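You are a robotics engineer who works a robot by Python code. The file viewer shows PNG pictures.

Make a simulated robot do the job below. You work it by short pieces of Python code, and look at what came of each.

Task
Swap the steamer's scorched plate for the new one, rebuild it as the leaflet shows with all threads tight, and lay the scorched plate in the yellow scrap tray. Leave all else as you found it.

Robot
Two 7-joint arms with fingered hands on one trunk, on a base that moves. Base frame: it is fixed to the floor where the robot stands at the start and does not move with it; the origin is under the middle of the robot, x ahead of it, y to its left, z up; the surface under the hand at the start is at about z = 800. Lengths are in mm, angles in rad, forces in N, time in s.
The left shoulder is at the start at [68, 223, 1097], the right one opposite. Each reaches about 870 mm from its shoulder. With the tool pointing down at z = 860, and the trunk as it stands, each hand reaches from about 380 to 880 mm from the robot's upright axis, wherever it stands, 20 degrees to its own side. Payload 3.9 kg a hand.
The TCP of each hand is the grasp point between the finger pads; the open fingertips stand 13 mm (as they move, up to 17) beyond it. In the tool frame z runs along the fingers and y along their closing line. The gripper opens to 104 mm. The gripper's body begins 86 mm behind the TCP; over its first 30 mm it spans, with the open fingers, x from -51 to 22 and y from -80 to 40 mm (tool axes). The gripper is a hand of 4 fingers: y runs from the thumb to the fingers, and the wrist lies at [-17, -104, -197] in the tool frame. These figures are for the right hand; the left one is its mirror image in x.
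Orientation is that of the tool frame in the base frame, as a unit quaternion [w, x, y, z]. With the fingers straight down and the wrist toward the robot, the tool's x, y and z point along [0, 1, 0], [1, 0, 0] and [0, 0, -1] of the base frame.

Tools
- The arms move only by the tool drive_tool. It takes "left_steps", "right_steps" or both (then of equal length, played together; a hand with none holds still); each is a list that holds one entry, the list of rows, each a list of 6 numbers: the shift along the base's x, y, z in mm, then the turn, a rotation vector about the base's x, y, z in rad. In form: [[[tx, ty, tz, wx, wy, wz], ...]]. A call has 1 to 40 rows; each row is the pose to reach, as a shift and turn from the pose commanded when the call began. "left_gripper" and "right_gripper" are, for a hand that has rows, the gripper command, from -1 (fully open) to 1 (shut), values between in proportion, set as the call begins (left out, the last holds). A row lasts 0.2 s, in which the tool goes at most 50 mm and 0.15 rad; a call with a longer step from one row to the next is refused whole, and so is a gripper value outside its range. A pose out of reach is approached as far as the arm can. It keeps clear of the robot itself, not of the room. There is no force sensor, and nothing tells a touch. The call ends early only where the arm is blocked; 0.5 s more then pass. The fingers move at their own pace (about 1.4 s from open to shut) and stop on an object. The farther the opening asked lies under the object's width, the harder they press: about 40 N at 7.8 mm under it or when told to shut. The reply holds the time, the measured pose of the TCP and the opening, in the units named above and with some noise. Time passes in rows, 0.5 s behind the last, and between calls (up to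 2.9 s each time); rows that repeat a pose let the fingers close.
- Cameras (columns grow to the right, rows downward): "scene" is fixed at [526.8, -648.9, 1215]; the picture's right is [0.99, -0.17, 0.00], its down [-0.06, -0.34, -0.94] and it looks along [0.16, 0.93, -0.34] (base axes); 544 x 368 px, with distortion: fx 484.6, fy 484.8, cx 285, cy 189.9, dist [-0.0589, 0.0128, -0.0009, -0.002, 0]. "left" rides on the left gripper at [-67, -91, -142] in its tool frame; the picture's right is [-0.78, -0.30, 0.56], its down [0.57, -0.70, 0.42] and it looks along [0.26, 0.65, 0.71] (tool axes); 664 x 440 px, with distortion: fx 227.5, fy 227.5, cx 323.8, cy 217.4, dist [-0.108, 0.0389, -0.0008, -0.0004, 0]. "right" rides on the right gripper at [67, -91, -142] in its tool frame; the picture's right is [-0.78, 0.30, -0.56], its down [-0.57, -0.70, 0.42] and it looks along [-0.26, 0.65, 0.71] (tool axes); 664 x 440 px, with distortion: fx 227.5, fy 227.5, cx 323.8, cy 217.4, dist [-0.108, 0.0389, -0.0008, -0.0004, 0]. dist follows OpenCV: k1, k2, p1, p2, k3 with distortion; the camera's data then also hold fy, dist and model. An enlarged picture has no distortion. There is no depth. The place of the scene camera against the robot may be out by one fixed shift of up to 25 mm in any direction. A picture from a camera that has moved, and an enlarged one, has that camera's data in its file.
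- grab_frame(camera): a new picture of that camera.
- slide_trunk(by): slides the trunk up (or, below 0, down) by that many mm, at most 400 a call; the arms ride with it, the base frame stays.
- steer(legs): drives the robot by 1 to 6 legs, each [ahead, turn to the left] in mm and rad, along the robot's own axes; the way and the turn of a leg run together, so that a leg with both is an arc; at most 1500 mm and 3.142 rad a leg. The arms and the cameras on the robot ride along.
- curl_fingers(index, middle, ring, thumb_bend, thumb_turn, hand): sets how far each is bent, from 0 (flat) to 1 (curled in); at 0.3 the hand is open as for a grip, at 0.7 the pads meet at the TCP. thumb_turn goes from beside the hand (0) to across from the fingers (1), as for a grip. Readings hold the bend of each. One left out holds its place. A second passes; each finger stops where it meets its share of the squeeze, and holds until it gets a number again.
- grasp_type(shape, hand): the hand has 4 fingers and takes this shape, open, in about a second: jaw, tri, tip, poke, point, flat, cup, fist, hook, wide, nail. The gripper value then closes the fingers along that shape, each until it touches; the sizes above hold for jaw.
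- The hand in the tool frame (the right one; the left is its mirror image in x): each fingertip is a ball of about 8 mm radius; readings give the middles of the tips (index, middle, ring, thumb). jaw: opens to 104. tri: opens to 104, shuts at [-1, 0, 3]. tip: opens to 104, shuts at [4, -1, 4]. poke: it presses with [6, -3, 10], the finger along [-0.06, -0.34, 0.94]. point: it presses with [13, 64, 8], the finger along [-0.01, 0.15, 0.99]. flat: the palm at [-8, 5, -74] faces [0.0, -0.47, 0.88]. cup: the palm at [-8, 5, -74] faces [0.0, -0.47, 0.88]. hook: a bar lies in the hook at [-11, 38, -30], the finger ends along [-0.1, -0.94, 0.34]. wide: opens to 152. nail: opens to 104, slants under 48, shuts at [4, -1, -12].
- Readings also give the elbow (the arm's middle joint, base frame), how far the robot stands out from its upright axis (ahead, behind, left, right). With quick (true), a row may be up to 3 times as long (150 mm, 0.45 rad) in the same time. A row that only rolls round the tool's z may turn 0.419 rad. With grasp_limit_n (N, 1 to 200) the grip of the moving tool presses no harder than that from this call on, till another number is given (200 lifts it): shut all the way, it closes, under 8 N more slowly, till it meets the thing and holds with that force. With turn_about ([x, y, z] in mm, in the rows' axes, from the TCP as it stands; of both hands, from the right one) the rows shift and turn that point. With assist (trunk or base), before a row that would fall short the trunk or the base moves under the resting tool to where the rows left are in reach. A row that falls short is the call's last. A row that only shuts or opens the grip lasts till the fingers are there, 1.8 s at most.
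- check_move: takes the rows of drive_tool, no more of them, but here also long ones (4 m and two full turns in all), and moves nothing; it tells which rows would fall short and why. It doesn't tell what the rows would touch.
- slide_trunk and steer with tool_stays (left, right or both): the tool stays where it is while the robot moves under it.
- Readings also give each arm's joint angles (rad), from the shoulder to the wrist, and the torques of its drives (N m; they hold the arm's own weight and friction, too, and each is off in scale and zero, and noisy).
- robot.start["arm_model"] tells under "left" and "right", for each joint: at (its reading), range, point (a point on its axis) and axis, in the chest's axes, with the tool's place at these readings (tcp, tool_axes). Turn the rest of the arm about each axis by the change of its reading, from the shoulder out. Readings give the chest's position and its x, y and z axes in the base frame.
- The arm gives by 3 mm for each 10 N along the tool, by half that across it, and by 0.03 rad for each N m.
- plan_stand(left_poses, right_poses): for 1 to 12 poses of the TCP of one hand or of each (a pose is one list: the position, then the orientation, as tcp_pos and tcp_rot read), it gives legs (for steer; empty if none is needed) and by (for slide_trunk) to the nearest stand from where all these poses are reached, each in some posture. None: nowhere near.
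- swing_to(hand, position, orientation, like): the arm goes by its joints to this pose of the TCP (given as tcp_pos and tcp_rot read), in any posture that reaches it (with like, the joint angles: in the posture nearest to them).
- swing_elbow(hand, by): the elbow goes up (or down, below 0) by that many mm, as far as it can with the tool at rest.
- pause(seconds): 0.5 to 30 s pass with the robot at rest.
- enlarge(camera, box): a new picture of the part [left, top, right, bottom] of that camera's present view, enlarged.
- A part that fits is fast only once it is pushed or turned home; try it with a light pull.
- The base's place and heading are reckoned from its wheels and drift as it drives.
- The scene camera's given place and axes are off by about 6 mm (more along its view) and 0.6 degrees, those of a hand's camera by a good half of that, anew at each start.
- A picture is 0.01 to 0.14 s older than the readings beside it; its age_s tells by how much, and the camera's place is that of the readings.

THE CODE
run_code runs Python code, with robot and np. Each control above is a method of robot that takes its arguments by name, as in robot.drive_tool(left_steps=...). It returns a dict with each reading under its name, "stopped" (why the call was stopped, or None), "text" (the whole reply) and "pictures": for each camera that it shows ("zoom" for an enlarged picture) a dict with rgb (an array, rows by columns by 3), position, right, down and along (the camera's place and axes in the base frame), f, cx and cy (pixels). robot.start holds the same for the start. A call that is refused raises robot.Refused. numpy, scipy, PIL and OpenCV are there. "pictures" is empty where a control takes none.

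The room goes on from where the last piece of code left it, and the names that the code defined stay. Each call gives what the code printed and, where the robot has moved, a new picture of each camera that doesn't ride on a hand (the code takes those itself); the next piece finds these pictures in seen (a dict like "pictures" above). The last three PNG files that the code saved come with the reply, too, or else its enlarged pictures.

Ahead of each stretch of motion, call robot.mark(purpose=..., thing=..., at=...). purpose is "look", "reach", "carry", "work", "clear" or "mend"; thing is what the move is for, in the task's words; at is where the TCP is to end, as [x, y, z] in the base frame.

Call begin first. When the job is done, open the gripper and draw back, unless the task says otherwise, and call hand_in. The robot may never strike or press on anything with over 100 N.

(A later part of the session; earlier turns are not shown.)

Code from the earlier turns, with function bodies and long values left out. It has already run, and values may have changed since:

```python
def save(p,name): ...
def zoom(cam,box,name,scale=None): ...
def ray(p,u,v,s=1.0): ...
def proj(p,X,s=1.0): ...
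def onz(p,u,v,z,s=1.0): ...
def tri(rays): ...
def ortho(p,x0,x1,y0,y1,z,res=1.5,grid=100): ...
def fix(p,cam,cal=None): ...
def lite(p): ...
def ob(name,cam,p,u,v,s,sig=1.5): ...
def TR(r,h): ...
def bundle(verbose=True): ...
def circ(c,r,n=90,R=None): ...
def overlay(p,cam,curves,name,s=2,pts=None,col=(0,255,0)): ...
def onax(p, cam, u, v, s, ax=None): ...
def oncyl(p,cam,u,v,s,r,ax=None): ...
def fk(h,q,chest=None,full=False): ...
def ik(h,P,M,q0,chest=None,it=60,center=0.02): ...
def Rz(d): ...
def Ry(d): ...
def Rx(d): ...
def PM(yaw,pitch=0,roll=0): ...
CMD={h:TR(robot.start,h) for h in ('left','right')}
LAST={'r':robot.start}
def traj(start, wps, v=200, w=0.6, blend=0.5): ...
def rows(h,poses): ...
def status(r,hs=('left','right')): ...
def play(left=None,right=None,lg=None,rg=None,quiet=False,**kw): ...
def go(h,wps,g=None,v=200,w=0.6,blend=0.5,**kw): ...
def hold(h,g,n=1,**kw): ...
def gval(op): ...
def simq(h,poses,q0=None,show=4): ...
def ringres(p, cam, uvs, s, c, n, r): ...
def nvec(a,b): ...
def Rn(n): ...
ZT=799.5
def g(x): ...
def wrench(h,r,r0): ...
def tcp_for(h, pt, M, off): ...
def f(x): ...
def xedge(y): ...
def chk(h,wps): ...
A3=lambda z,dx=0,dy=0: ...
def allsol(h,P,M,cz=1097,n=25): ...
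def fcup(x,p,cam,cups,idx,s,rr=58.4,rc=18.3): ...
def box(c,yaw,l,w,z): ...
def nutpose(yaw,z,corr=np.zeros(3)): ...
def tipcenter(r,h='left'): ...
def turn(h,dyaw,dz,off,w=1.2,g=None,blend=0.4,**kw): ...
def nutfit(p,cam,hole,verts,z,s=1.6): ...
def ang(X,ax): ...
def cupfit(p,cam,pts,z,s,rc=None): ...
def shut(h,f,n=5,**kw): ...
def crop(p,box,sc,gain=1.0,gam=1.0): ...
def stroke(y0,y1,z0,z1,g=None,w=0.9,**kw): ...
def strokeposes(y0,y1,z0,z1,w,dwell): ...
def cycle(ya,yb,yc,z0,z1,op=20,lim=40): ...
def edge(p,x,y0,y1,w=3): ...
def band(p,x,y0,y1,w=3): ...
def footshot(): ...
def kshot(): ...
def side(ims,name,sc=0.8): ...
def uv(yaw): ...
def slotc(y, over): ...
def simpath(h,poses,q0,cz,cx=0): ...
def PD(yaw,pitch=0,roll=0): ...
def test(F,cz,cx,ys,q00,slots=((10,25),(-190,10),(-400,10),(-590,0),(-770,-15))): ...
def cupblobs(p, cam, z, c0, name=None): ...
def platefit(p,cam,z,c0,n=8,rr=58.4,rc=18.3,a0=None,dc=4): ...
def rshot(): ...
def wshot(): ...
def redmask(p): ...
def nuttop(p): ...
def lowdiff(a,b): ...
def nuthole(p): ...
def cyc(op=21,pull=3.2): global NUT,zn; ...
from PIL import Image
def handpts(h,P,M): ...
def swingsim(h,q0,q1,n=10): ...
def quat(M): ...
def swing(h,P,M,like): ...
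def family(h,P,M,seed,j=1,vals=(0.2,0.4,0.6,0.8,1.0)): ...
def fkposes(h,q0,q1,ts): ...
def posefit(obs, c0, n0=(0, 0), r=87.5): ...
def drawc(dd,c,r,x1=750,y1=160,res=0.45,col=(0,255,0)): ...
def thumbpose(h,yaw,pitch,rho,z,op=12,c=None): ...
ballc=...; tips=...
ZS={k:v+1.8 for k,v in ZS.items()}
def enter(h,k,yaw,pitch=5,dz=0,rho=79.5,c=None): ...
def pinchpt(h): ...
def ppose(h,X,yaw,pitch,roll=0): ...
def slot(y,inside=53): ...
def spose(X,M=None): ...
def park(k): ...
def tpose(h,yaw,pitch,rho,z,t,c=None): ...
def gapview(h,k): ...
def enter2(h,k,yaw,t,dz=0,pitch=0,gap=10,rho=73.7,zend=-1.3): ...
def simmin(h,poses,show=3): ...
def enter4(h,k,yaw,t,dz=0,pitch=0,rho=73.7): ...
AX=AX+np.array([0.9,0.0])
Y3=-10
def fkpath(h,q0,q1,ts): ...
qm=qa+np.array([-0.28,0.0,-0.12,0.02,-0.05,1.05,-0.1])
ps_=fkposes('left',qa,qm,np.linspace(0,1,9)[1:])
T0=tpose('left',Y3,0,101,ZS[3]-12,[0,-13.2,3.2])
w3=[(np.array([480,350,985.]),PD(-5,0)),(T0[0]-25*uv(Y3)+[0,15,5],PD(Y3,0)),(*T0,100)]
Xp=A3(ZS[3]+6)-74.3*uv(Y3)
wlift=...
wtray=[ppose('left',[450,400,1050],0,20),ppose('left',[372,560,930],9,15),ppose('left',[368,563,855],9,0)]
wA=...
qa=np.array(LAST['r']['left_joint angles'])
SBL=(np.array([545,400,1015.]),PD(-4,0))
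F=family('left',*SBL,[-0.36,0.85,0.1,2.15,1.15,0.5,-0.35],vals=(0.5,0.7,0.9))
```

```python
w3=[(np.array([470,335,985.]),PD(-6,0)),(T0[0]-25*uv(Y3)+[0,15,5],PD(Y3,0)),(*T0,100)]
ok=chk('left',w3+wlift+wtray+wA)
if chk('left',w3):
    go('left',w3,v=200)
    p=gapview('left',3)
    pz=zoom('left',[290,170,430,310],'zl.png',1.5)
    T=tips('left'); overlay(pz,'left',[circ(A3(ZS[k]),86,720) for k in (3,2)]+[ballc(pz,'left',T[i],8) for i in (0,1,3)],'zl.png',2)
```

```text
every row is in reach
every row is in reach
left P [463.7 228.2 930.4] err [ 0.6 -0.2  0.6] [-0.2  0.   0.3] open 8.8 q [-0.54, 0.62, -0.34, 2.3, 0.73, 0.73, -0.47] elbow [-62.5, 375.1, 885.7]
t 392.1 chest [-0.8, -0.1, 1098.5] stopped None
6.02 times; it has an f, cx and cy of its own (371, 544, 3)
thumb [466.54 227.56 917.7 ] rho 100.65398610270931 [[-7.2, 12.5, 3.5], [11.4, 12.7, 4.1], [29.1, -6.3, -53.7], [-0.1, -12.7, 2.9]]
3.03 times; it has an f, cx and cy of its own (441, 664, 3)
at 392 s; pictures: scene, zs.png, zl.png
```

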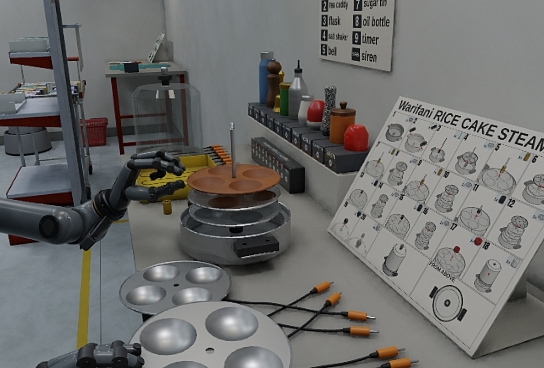

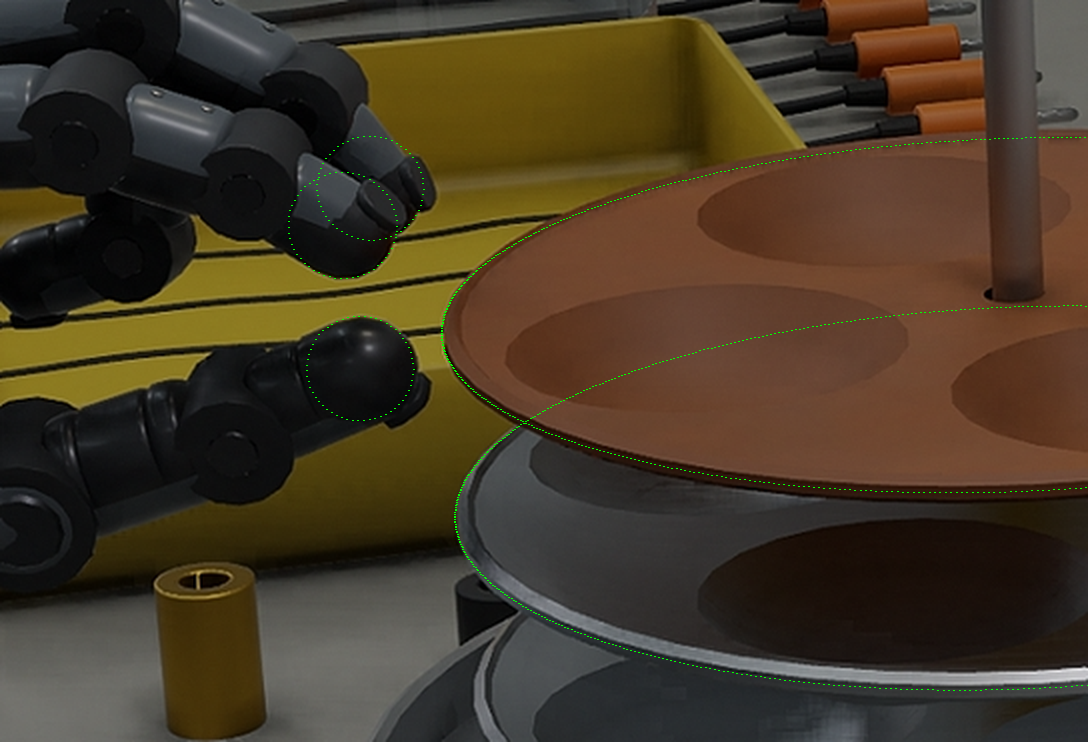

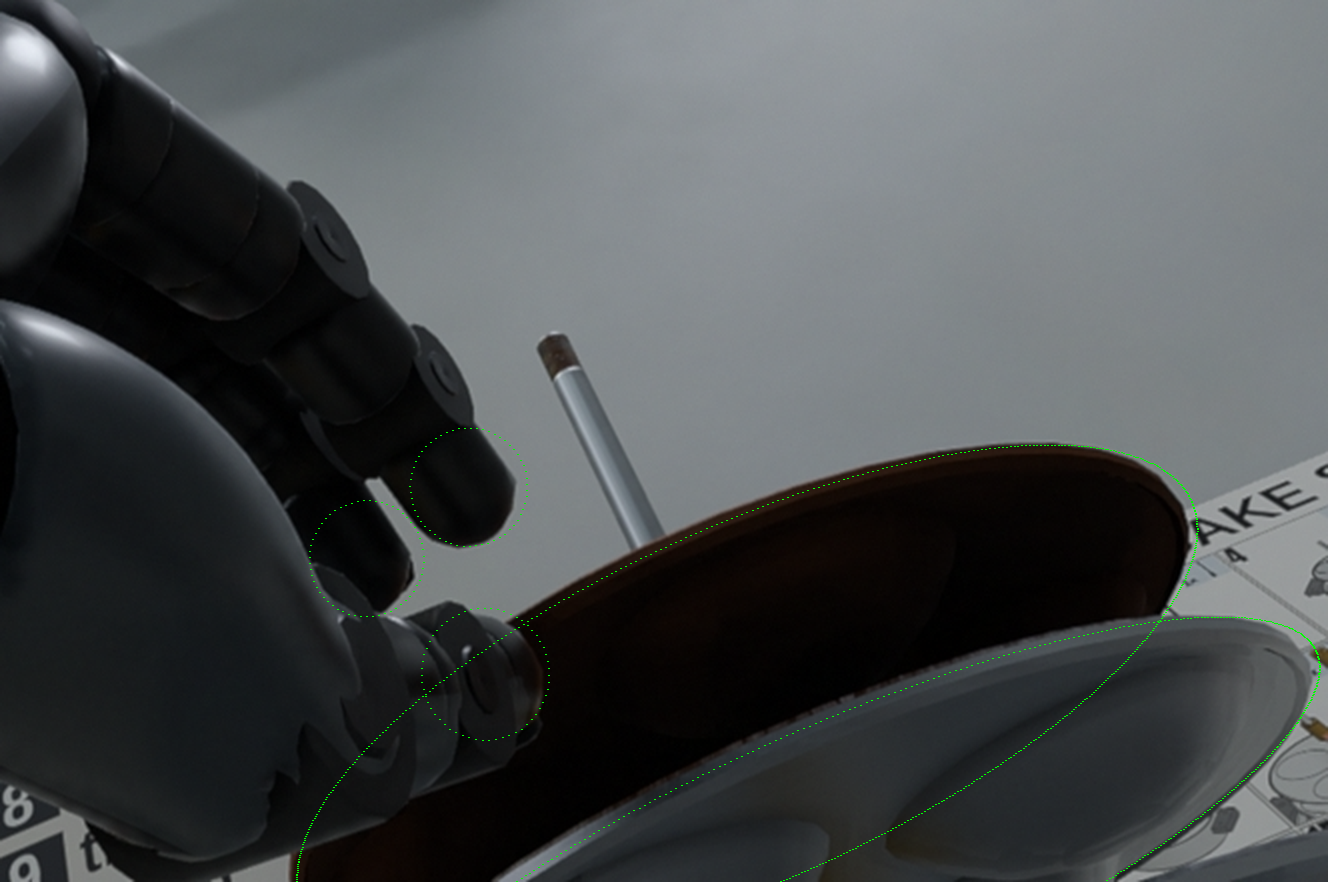

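```python
go('left',enter4('left',3,Y3,[0,-12.9,3.0],dz=0),blend=0.1)
r=shut('left',40,3)
z0=zoom('scene',[160,140,290,210],'z1.png',1)
X=pinchpt('left'); X3S=X.copy(); print(X,np.linalg.norm(X[:2]-AX)); u=uv(Y3)
robot.mark(purpose='carry',thing='scorched plate',at=[368,563,855])
w=[(*ppose('left',X+[0,0,16]+1.8*u,Y3,6),40),(*ppose('left',X+[0,0,42]+1.0*u,Y3,13),45),(*ppose('left',X+[0,0,75],Y3,20),50),(*ppose('left',[X[0],X[1],1068],Y3,20),60)]
assert chk('left',w)
r=go('left',w,w=0.4,blend=0.3)
print(r['left_fingertips'])
z1=zoom('scene',[150,90,290,200],'z2.png',2)
pz=zoom('left',[270,190,490,390],'zl.png',2)
```

```text
left P [490.9 221.9 932.9] err [ 0.7 -1.7 -0.6] [-0.2  0.   0.1] open 8.8 q [-0.45, 0.58, -0.34, 2.26, 0.75, 0.67, -0.49] elbow [-36.7, 366.7, 870.2]
t 393.4 chest [-0.7, -0.1, 1098.5] stopped None
shut left 0.1 [[-7.1, 6.1, 3.5], [11.2, 6.1, 2.9], [30.0, -7.3, -59.5], [0.5, -4.8, 2.5]] t 394.7
4.17 times; it has an f, cx and cy of its own (371, 544, 3)
[492.8  224.17 935.  ] 74.20673823851844
every row is in reach
left P [ 491.1  222.9 1066.4] err [ 0.3 -0.6  0.7] [-0.1  0.  -0. ] open 0.1 q [-0.28, 0.56, -0.28, 2.32, 0.72, 0.77, -0.47] elbow [14.3, 368.5, 850.1]
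t 398.1 chest [-0.7, 0.0, 1098.9] stopped None
[[-7.1, 8.2, 4.3], [11.0, 6.9, 4.2], [29.3, -3.9, -64.4], [-0.6, -3.7, -0.4]]
3.36 times; it has an f, cx and cy of its own (371, 544, 3)
2.04 times; it has an f, cx and cy of its own (441, 664, 3)
at 398 s; pictures: scene, z1.png, z2.png, zl.png
```

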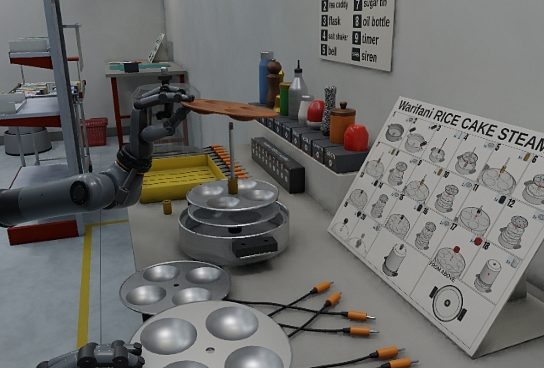

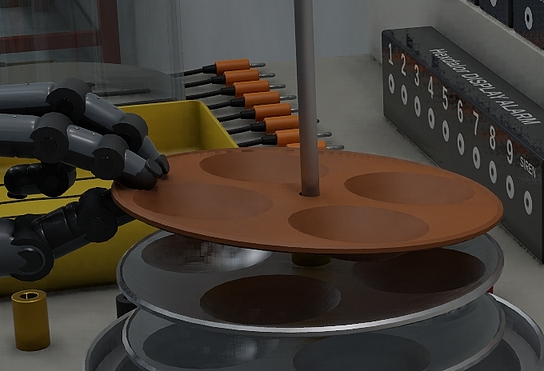

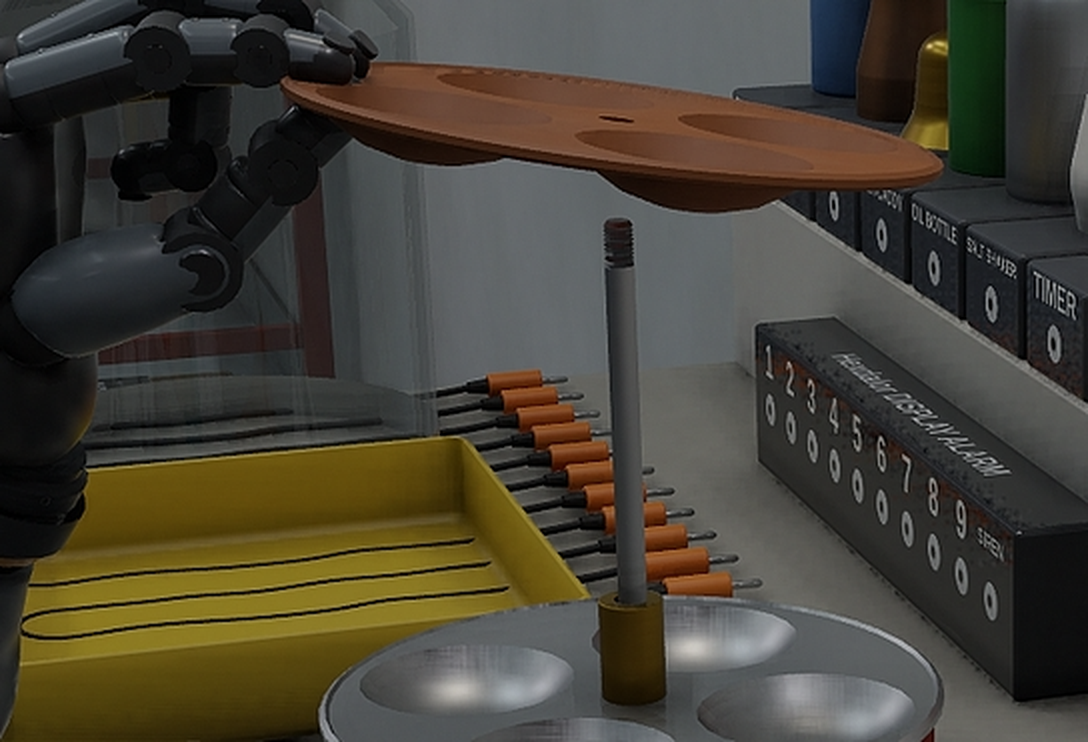

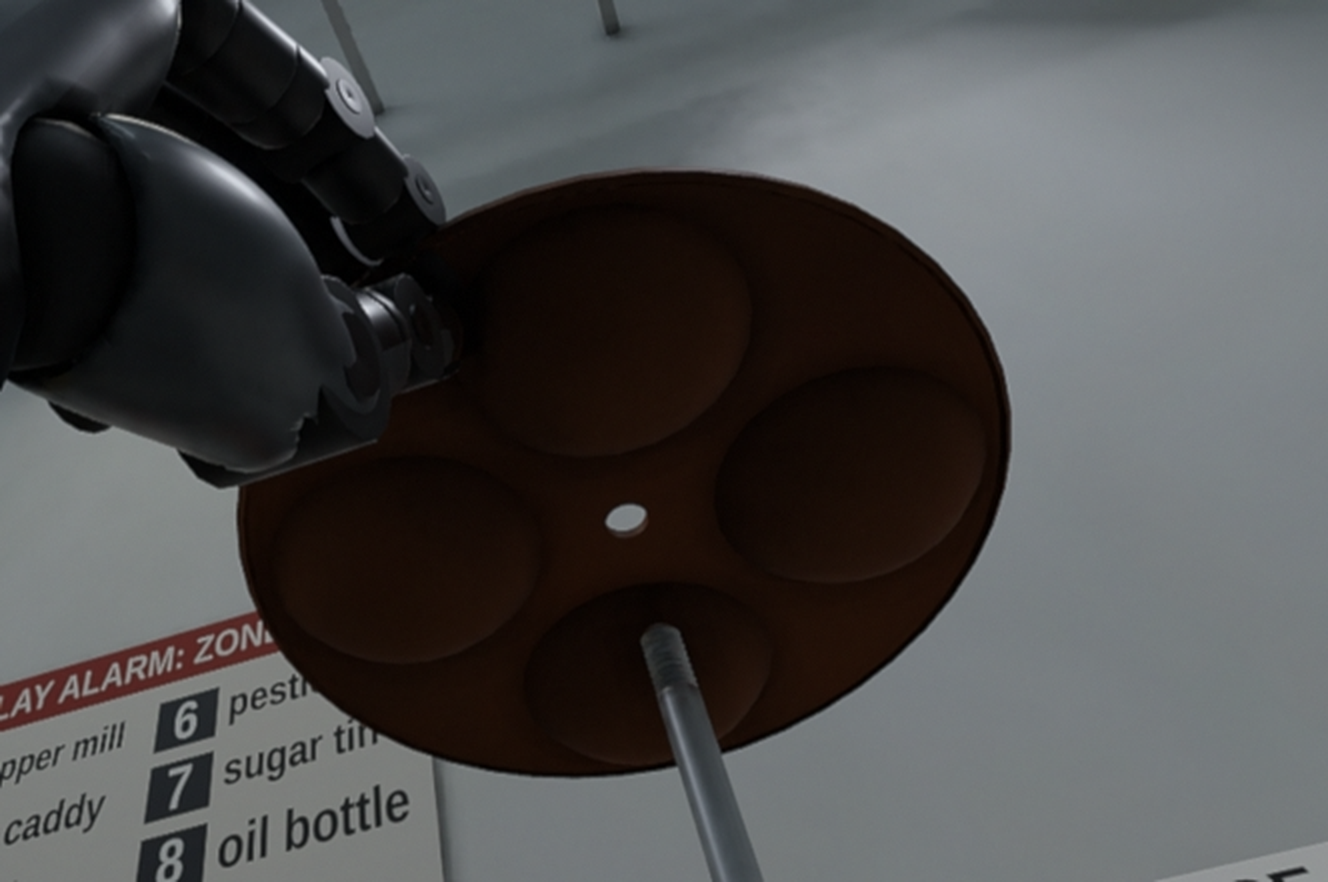

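```python
print('rod',onax(z1,'scene',619,221,2),onax(z1,'scene',632,600,2))
pt=zoom('scene',[120,140,240,215],'zt.png',2)
TC=np.array([[363,441,840],[327,675,840],[513,709,840],[562,477,840],[363,441,840.]])
overlay(pt,'scene',[np.concatenate([np.linspace(TC[i],TC[i+1],80) for i in range(4)])],'zt2.png',2)
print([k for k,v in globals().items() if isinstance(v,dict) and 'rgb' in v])
ortho(fix(robot.start['pictures']['left'],'left'),280,680,380,900,820,res=0.6,grid=50).save('o.png')
```

```text
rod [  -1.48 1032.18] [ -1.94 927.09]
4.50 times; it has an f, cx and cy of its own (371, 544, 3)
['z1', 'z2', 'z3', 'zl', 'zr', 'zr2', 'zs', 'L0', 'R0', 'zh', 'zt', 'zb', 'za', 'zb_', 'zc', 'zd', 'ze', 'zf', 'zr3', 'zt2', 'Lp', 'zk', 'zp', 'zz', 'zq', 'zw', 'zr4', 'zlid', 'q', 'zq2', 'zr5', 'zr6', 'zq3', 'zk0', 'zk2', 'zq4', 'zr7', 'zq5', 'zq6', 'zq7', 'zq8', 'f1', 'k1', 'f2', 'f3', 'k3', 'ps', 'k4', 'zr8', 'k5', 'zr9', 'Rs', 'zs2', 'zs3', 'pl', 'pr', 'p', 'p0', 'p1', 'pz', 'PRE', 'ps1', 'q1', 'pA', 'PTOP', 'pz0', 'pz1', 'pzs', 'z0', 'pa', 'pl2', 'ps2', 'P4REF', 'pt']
at 398 s; pictures: zt.png, zt2.png, o.png
```

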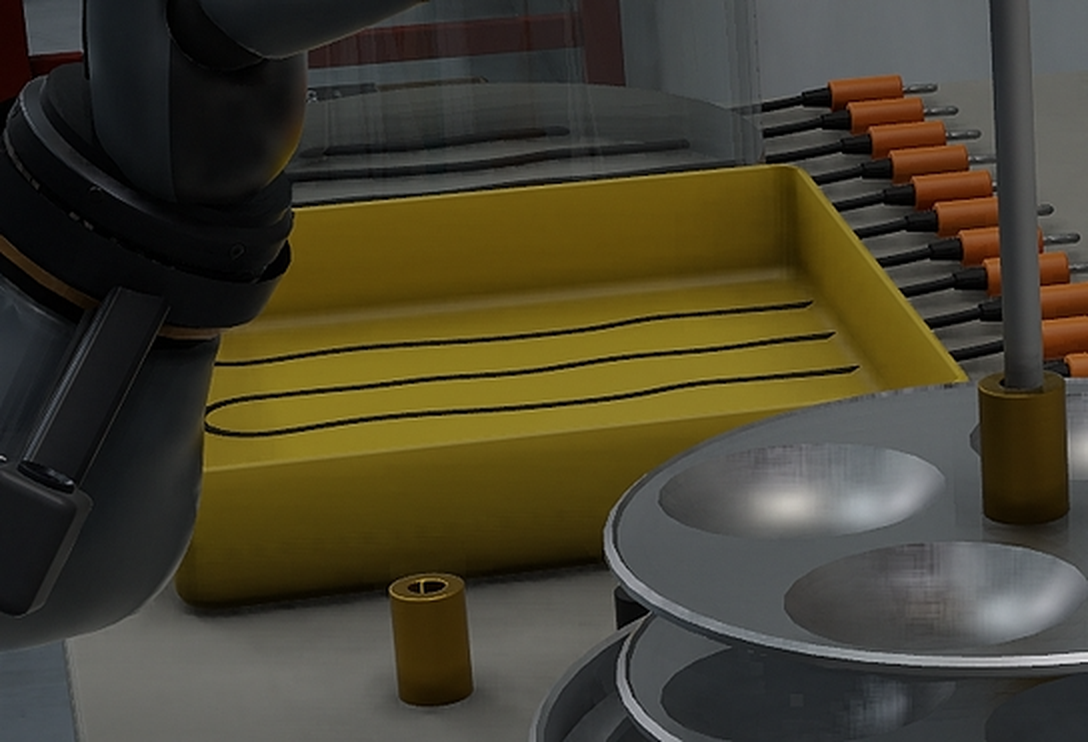

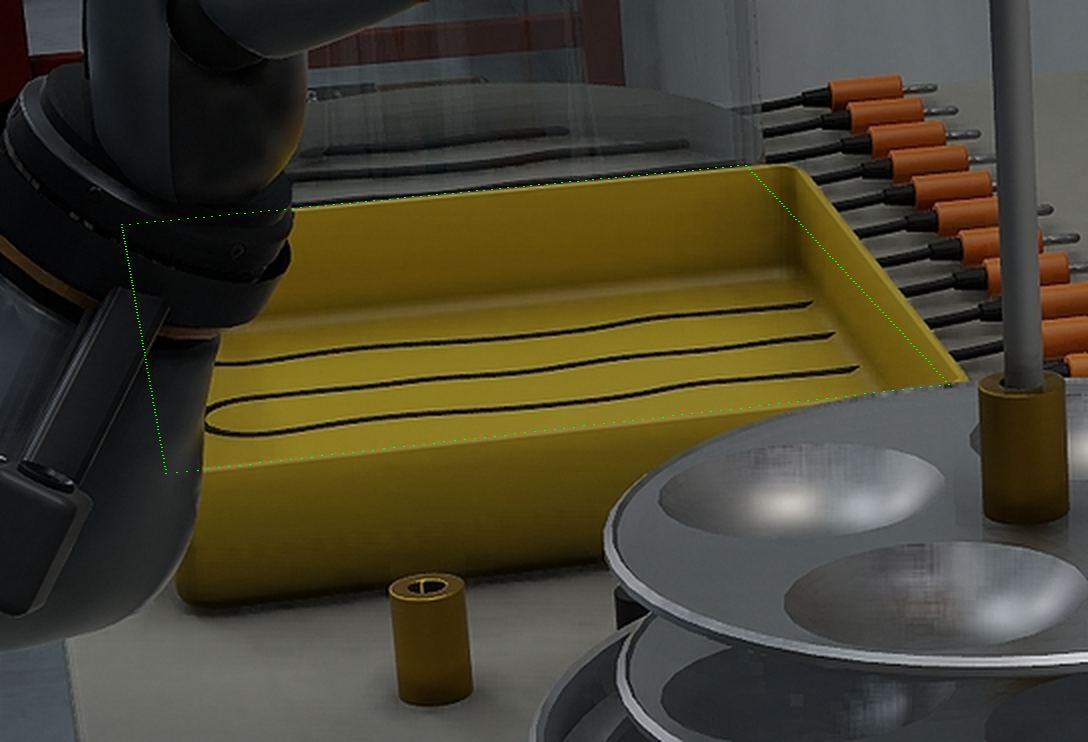

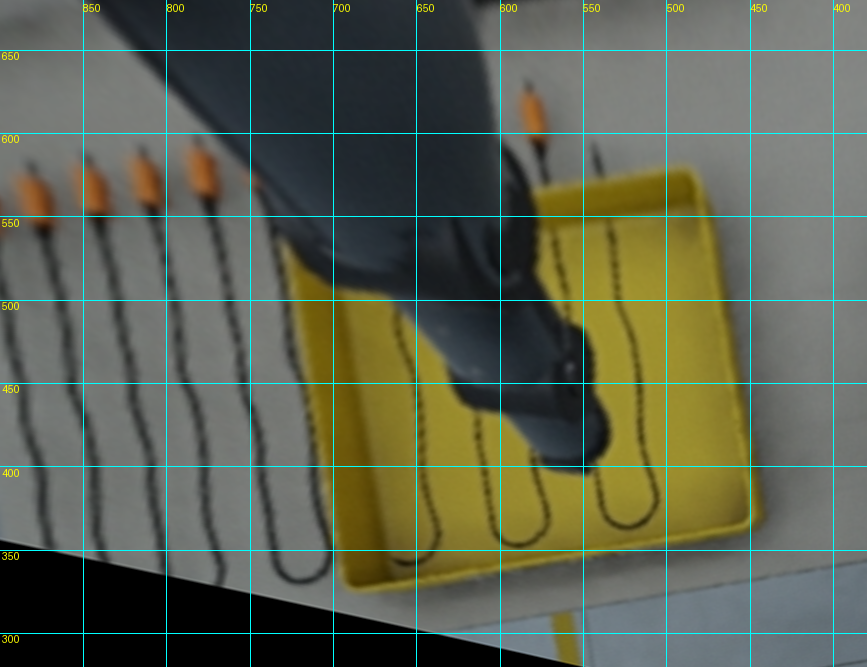

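```python
AX=np.array([563.4,210.5])
TCEN=np.array([445.5,577,0]); YT=14; uT=uv(YT); XT=TCEN-63*uT
wt=[(*ppose('left',[X[0]-3,X[1]+8,1080],Y3,20),90),ppose('left',[455,380,1070],-2,20),ppose('left',[385,550,985],YT,16),ppose('left',XT+[0,0,925],YT,6),(*ppose('left',XT+[0,0,887],YT,0),70),(*ppose('left',XT+[0,0,877],YT,-14),40)]
chk('left',wt); simmin('left',traj(CMD['left'],wt,200),2)
```

```text
every row is in reach
0 [ 490.  226. 1069.] [-0.28  0.56 -0.27  2.32  0.72  0.77 -0.47] err 0.0 elb [ 13. 369. 854.] wr [346. 268. 903.]
2 [ 480.  266. 1075.] [-0.35  0.6  -0.17  2.34  0.75  0.78 -0.41] err 0.0 elb [ -6. 379. 865.] wr [335. 304. 909.]
4 [ 462.  340. 1070.] [-0.46  0.65  0.    2.31  0.77  0.85 -0.29] err 0.0 elb [-35. 392. 885.] wr [315. 368. 905.]
6 [ 440.  410. 1052.] [-0.57  0.66  0.13  2.23  0.79  0.94 -0.2 ] err 0.0 elb [-61. 395. 901.] wr [289. 424. 888.]
8 [ 414.  475. 1020.] [-0.64  0.65  0.2   2.12  0.79  1.03 -0.14] err 0.0 elb [-81. 392. 911.] wr [257. 472. 860.]
10 [390. 534. 982.] [-0.68  0.65  0.24  1.98  0.8   1.09 -0.09] err 0.0 elb [-90. 391. 917.] wr [227. 515. 831.]
12 [382. 558. 928.] [-0.71  0.67  0.22  1.89  0.81  1.06 -0.07] err 0.0 elb [-97. 392. 924.] wr [201. 530. 801.]
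14 [382. 560. 895.] [-0.73  0.67  0.19  1.86  0.81  1.02 -0.07] err 0.0 elb [-102.  392.  928.] wr [189. 529. 787.]
16 [382. 560. 880.] [-0.81  0.68  0.23  1.95  0.86  0.84 -0.09] err 0.0 elb [-119.  390.  944.] wr [174. 526. 806.]
18 [382. 560. 876.] [-0.86  0.68  0.27  2.01  0.9   0.72 -0.1 ] err 0.0 elb [-128.  389.  954.] wr [168. 524. 822.]
at 398 s; pictures: scene
```

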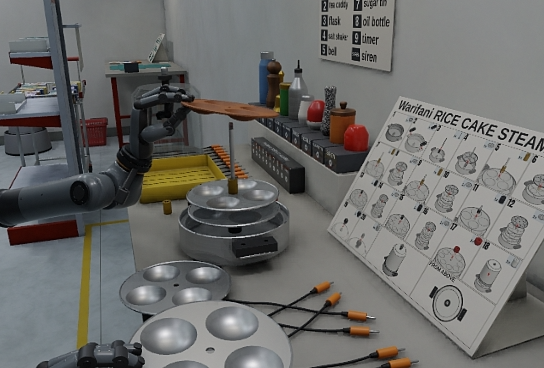

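```python
robot.mark(purpose='carry',thing='scorched plate',at=[float(x) for x in XT+[0,0,872]])
r=go('left',wt[:4]+[(*ppose('left',XT+[0,0,893],YT,0),70)],v=200)
print(r['left_fingertips'])
pt=zoom('scene',[105,125,235,210],'zt.png',2)
pl=robot.grab_frame(camera='left')['pictures']['left']
Image.fromarray(pl['rgb']).resize((1328,880),Image.LANCZOS).save('l.png')
```

```text
left P [382.6 560.1 890.5] err [ 0.4 -0.1 -1. ] [0.2 0.1 0.1] open 0.1 q [-0.74, 0.67, 0.19, 1.87, 0.82, 1.0, -0.07] elbow [-104.5, 391.9, 926.4]
t 401.6 chest [-0.8, 0.1, 1098.8] stopped None
[[-7.1, 8.2, 4.3], [10.8, 5.7, 3.8], [29.3, -3.9, -64.4], [-0.6, -3.7, -0.4]]
4.15 times; it has an f, cx and cy of its own (371, 544, 3)
at 402 s; pictures: scene, zt.png, l.png
```

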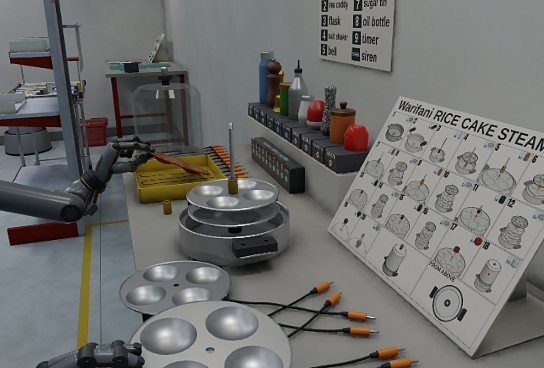

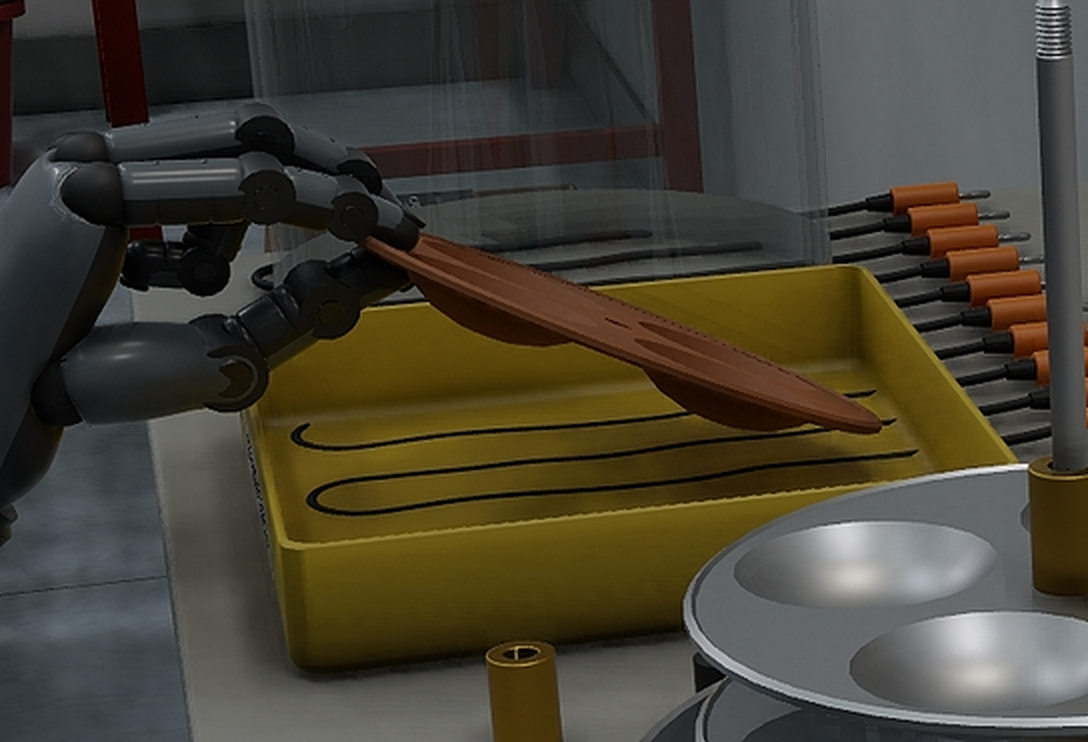

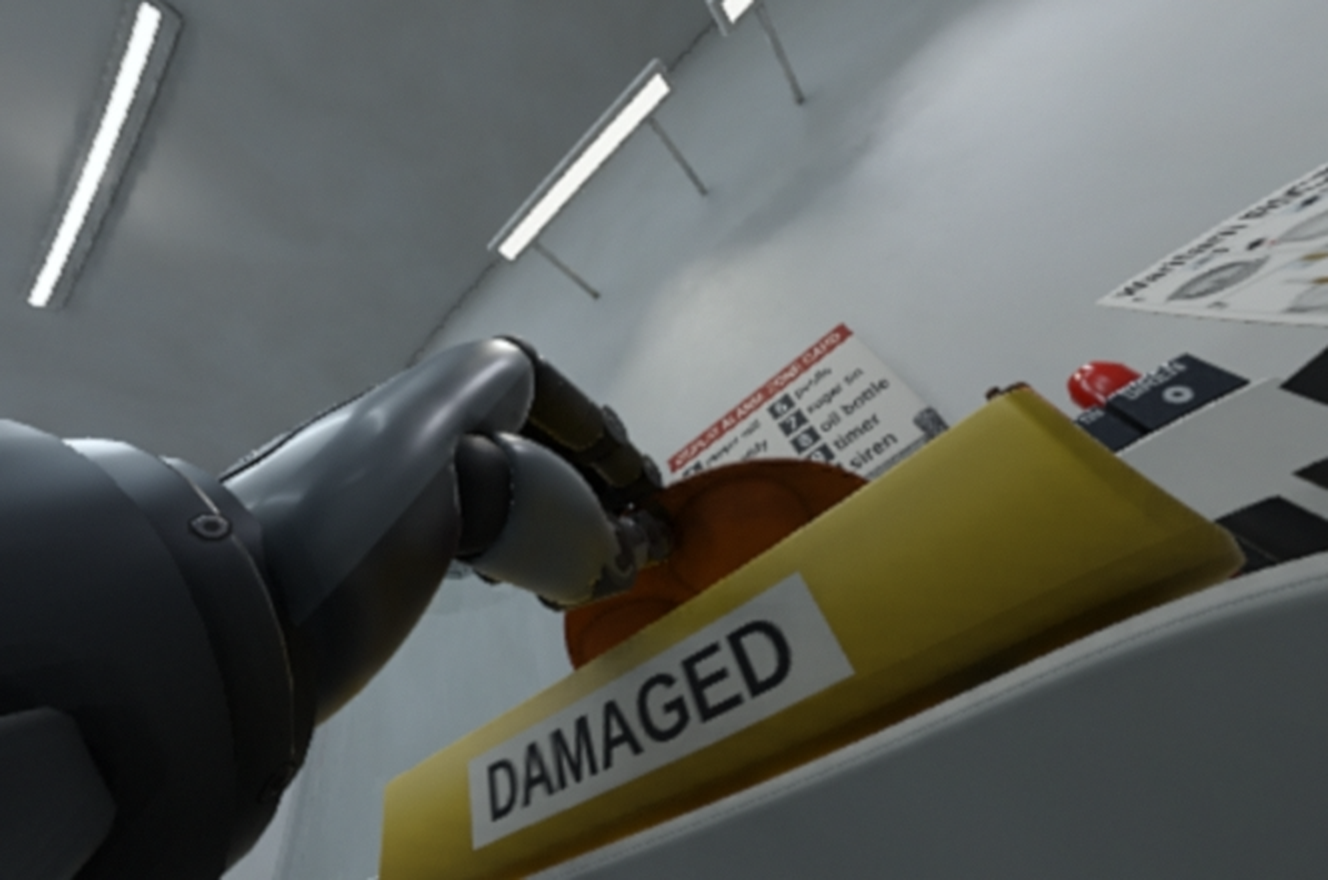

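```python
T=tips('left')
TC=np.array([[363,441,840],[327,675,840],[527,710,840],[565,477,840],[363,441,840.]])
def wallpt(y): return np.array([363+(327-363)*(y-441)/234,y,840])
overlay(pt,'scene',[np.concatenate([np.linspace(TC[i],TC[i+1],80) for i in range(4)])]+[ballc(pt,'scene',T[i],8) for i in (0,1,3)],'zt2.png',2,pts=[wallpt(552),wallpt(552)+[0,0,10],wallpt(552)+[0,0,20]])
overlay(pl,'left',[np.concatenate([np.linspace(TC[i],TC[i+1],200) for i in range(1)])],'l.png',2,pts=[wallpt(552)])
P,M=CMD['left']
q=fix(pt,'scene')
for name,uv_ in dict(tip=(392,268),j1=(335,315),j1b=(338,338),kn=(235,375),knb=(240,410),th=(130,422),base=(60,425)).items():
    o,d_=ray(q,*uv_,2); nrm=M[:,0]; Xi=o+d_*((P-o)@nrm)/(d_@nrm); print(name,(M.T@(Xi-P)).round(1))
```

```text
tip [ 0.  -5.9  5.9]
j1 [  0.  -18.3 -12. ]
j1b [ -0.  -25.5 -11.8]
kn [  0.  -33.2 -42.4]
knb [  0.  -44.1 -42.1]
th [  0.  -43.7 -73.4]
base [  0.  -42.  -92.8]
at 402 s; pictures: zt2.png, l.png
```

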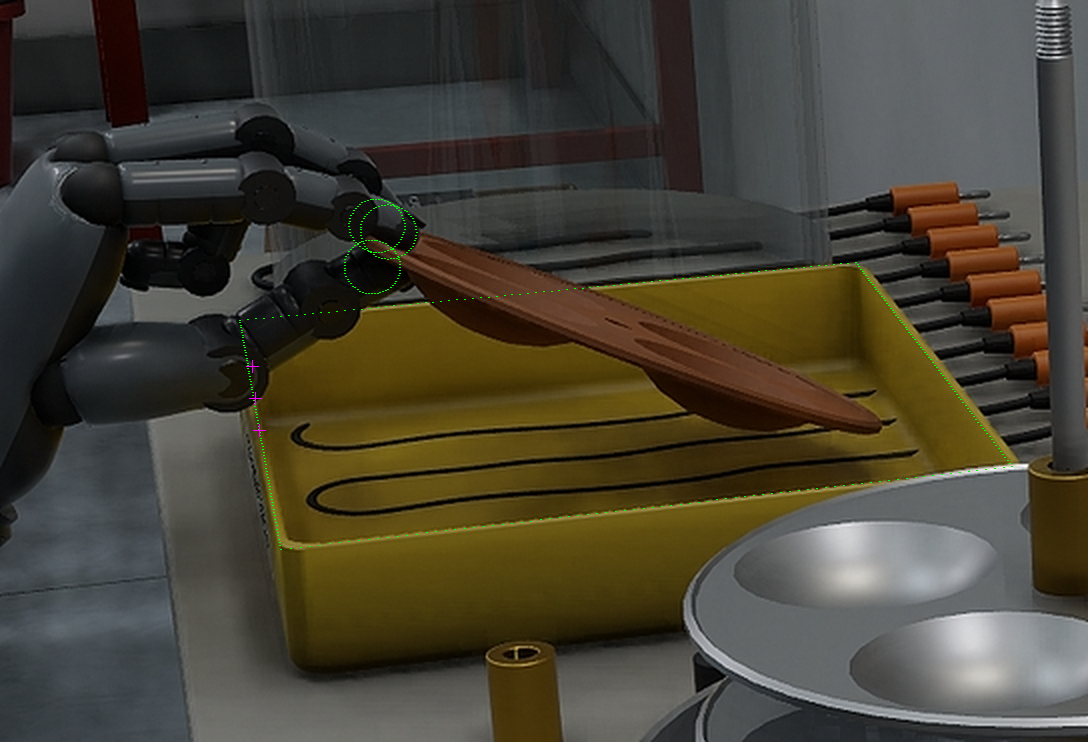

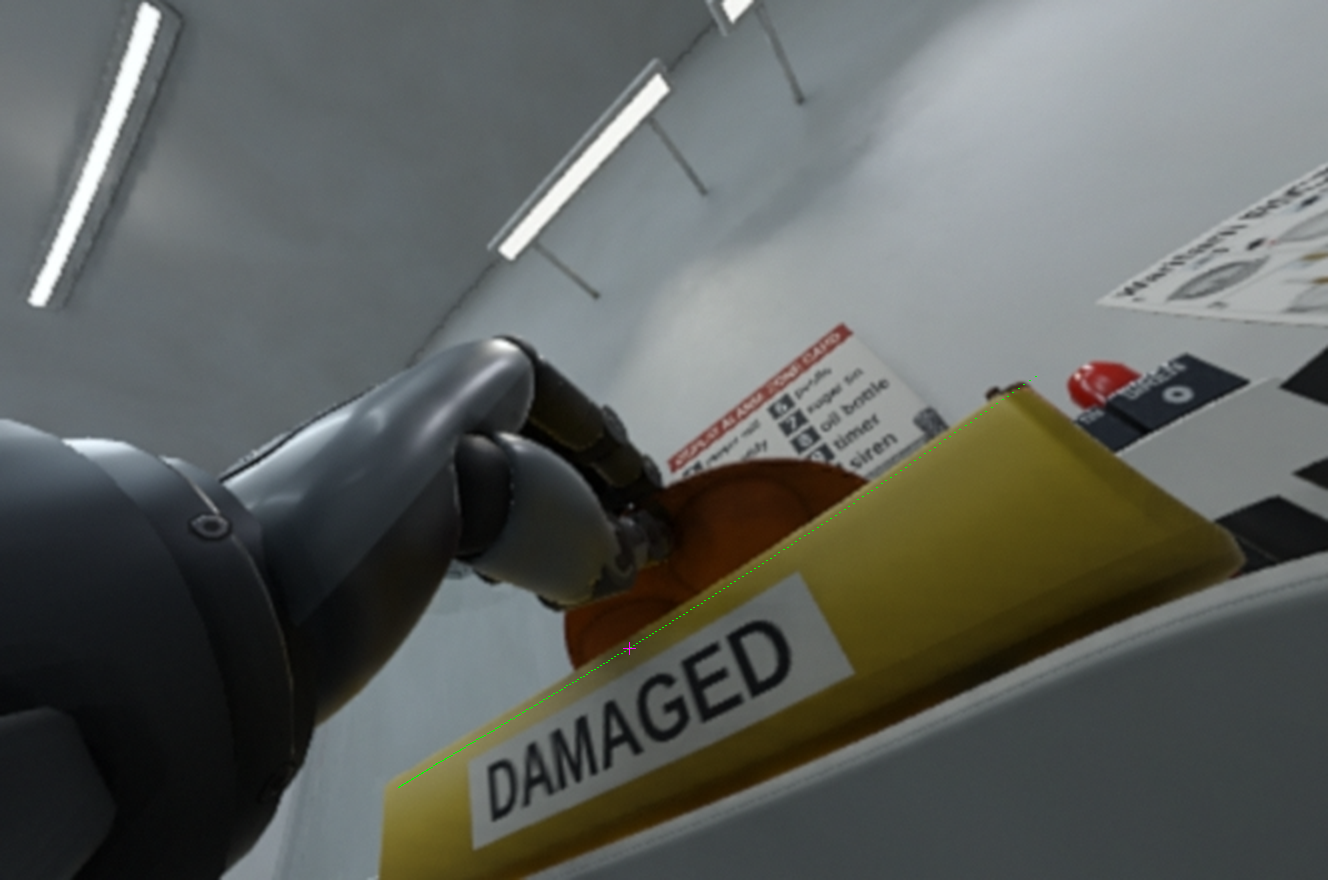

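```python
w=[(*ppose('left',XT+[0,0,889]+4*uT,YT,-10),40),(*ppose('left',XT+[0,0,880]+2*uT,YT,-20),40),(*ppose('left',XT+[0,0,869],YT,-30),40)]
assert chk('left',w)
r=go('left',w,w=0.4,blend=0.2)
pt=zoom('scene',[105,125,235,210],'zt0.png',2)
```

```text
every row is in reach
left P [381.5 559.6 871.5] err [-0.3 -0.5  2.5] [ 0.3 -0.1 -0.2] open 0.1 q [-0.93, 0.64, 0.42, 2.17, 1.0, 0.3, -0.16] elbow [-146.3, 376.5, 966.7]
t 403.5 chest [-1.0, -0.3, 1098.8] stopped None
4.15 times; it has an f, cx and cy of its own (371, 544, 3)
at 404 s; pictures: scene, zt0.png
```

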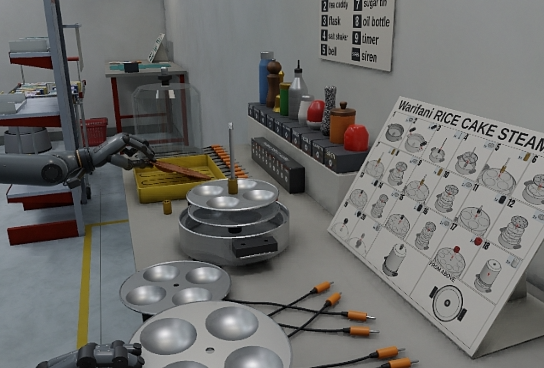

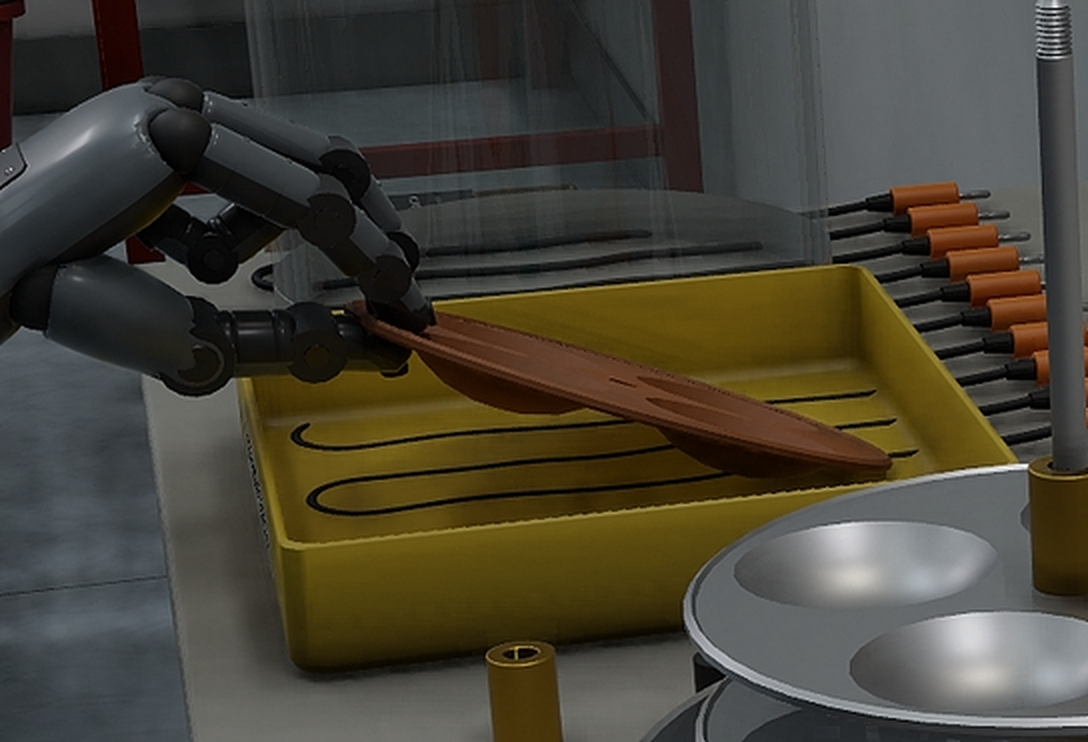

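```python
go('left',[(*ppose('left',XT+[0,0,863],YT,-30),30)],blend=0.1,quiet=True)
robot.mark(purpose='clear',thing='scorched plate',at=[310,540,900])
hold('left',gval(15),2,quiet=True)
r=go('left',[(*ppose('left',XT+[0,0,863]-19*uT,YT,-30),25),(*ppose('left',XT+[0,0,872]-28*uT,YT,-28),40),(*ppose('left',XT+[0,0,895]-60*uT,YT,-12),100)],blend=0.2)
pt=zoom('scene',[105,125,235,210],'zt0.png',2)
```

```text
left P [324.  543.4 894.8] err [ 0.3 -2.2  0.7] [0.1 0.2 0.1] open 15.2 q [-1.06, 0.64, 0.3, 2.12, 0.86, 0.84, -0.06] elbow [-170.1, 366.0, 986.6]
t 408.3 chest [-0.9, 0.2, 1097.8] stopped None
4.15 times; it has an f, cx and cy of its own (371, 544, 3)
at 408 s; pictures: scene, zt0.png
```

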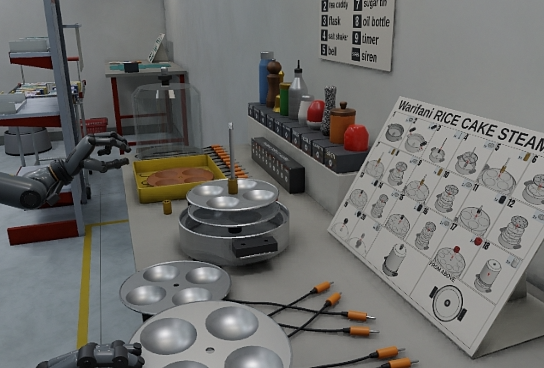

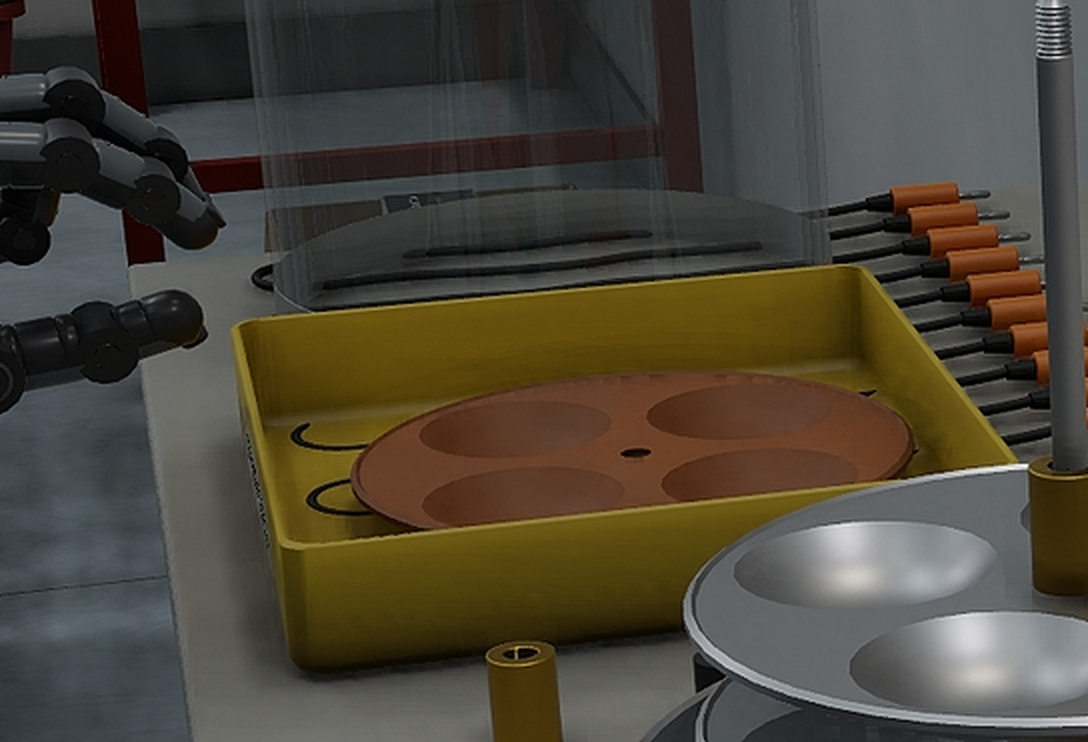

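```python
pzs=robot.enlarge(camera='scene',box=[110,230,330,368])['pictures']['zoom']
print(platefit(pzs,'scene',817.5,np.array([457,36.]),n=4,rr=50.3,rc=30,a0=30,dc=3))
CA=np.array([457.0,35.5,811.5]); YA=0
XA=CA-74.3*uv(YA)
wa=[ppose('left',[375,350,900],4,2),ppose('left',[365,130,865],0,6),ppose('left',XA-36*uv(YA)+[0,10,15],YA,8),(*ppose('left',XA-32*uv(YA),YA,8),80)]
robot.mark(purpose='reach',thing='new plate',at=[float(x) for x in XA])
if chk('left',wa+[ppose('left',XA,YA,8)]):
    go('left',wa,g=gval(20),v=220)
    pz=zoom('left',[270,170,490,370],'zl.png',2)
    T=tips('left'); overlay(pz,'left',[circ(CA,86,720),np.array([[xedge(y),y,ZT] for y in range(-200,200,2)])]+[ballc(pz,'left',T[i],8) for i in (0,1,3)],'zl.png',2)
    zs=zoom('scene',[80,250,200,330],'zs.png',2); overlay(zs,'scene',[circ(CA,86,720)]+[ballc(zs,'scene',T[i],8) for i in (0,1,3)],'zs.png',2)
```

```text
(array([457.27,  35.52,  29.38]), np.float64(2.83057182512797))
every row is in reach
left P [348.   33.4 808.8] err [-0.4 -1.1 -0.9] [-0.  -0.1 -0.2] open 20.1 q [-0.5, 0.23, -0.95, 1.76, 0.34, 1.34, -0.85] elbow [-61.4, 255.8, 840.3]
t 411.9 chest [-0.8, 0.3, 1097.3] stopped None
2.05 times; it has an f, cx and cy of its own (441, 664, 3)
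4.44 times; it has an f, cx and cy of its own (371, 544, 3)
at 412 s; pictures: scene, zl.png, zs.png
```

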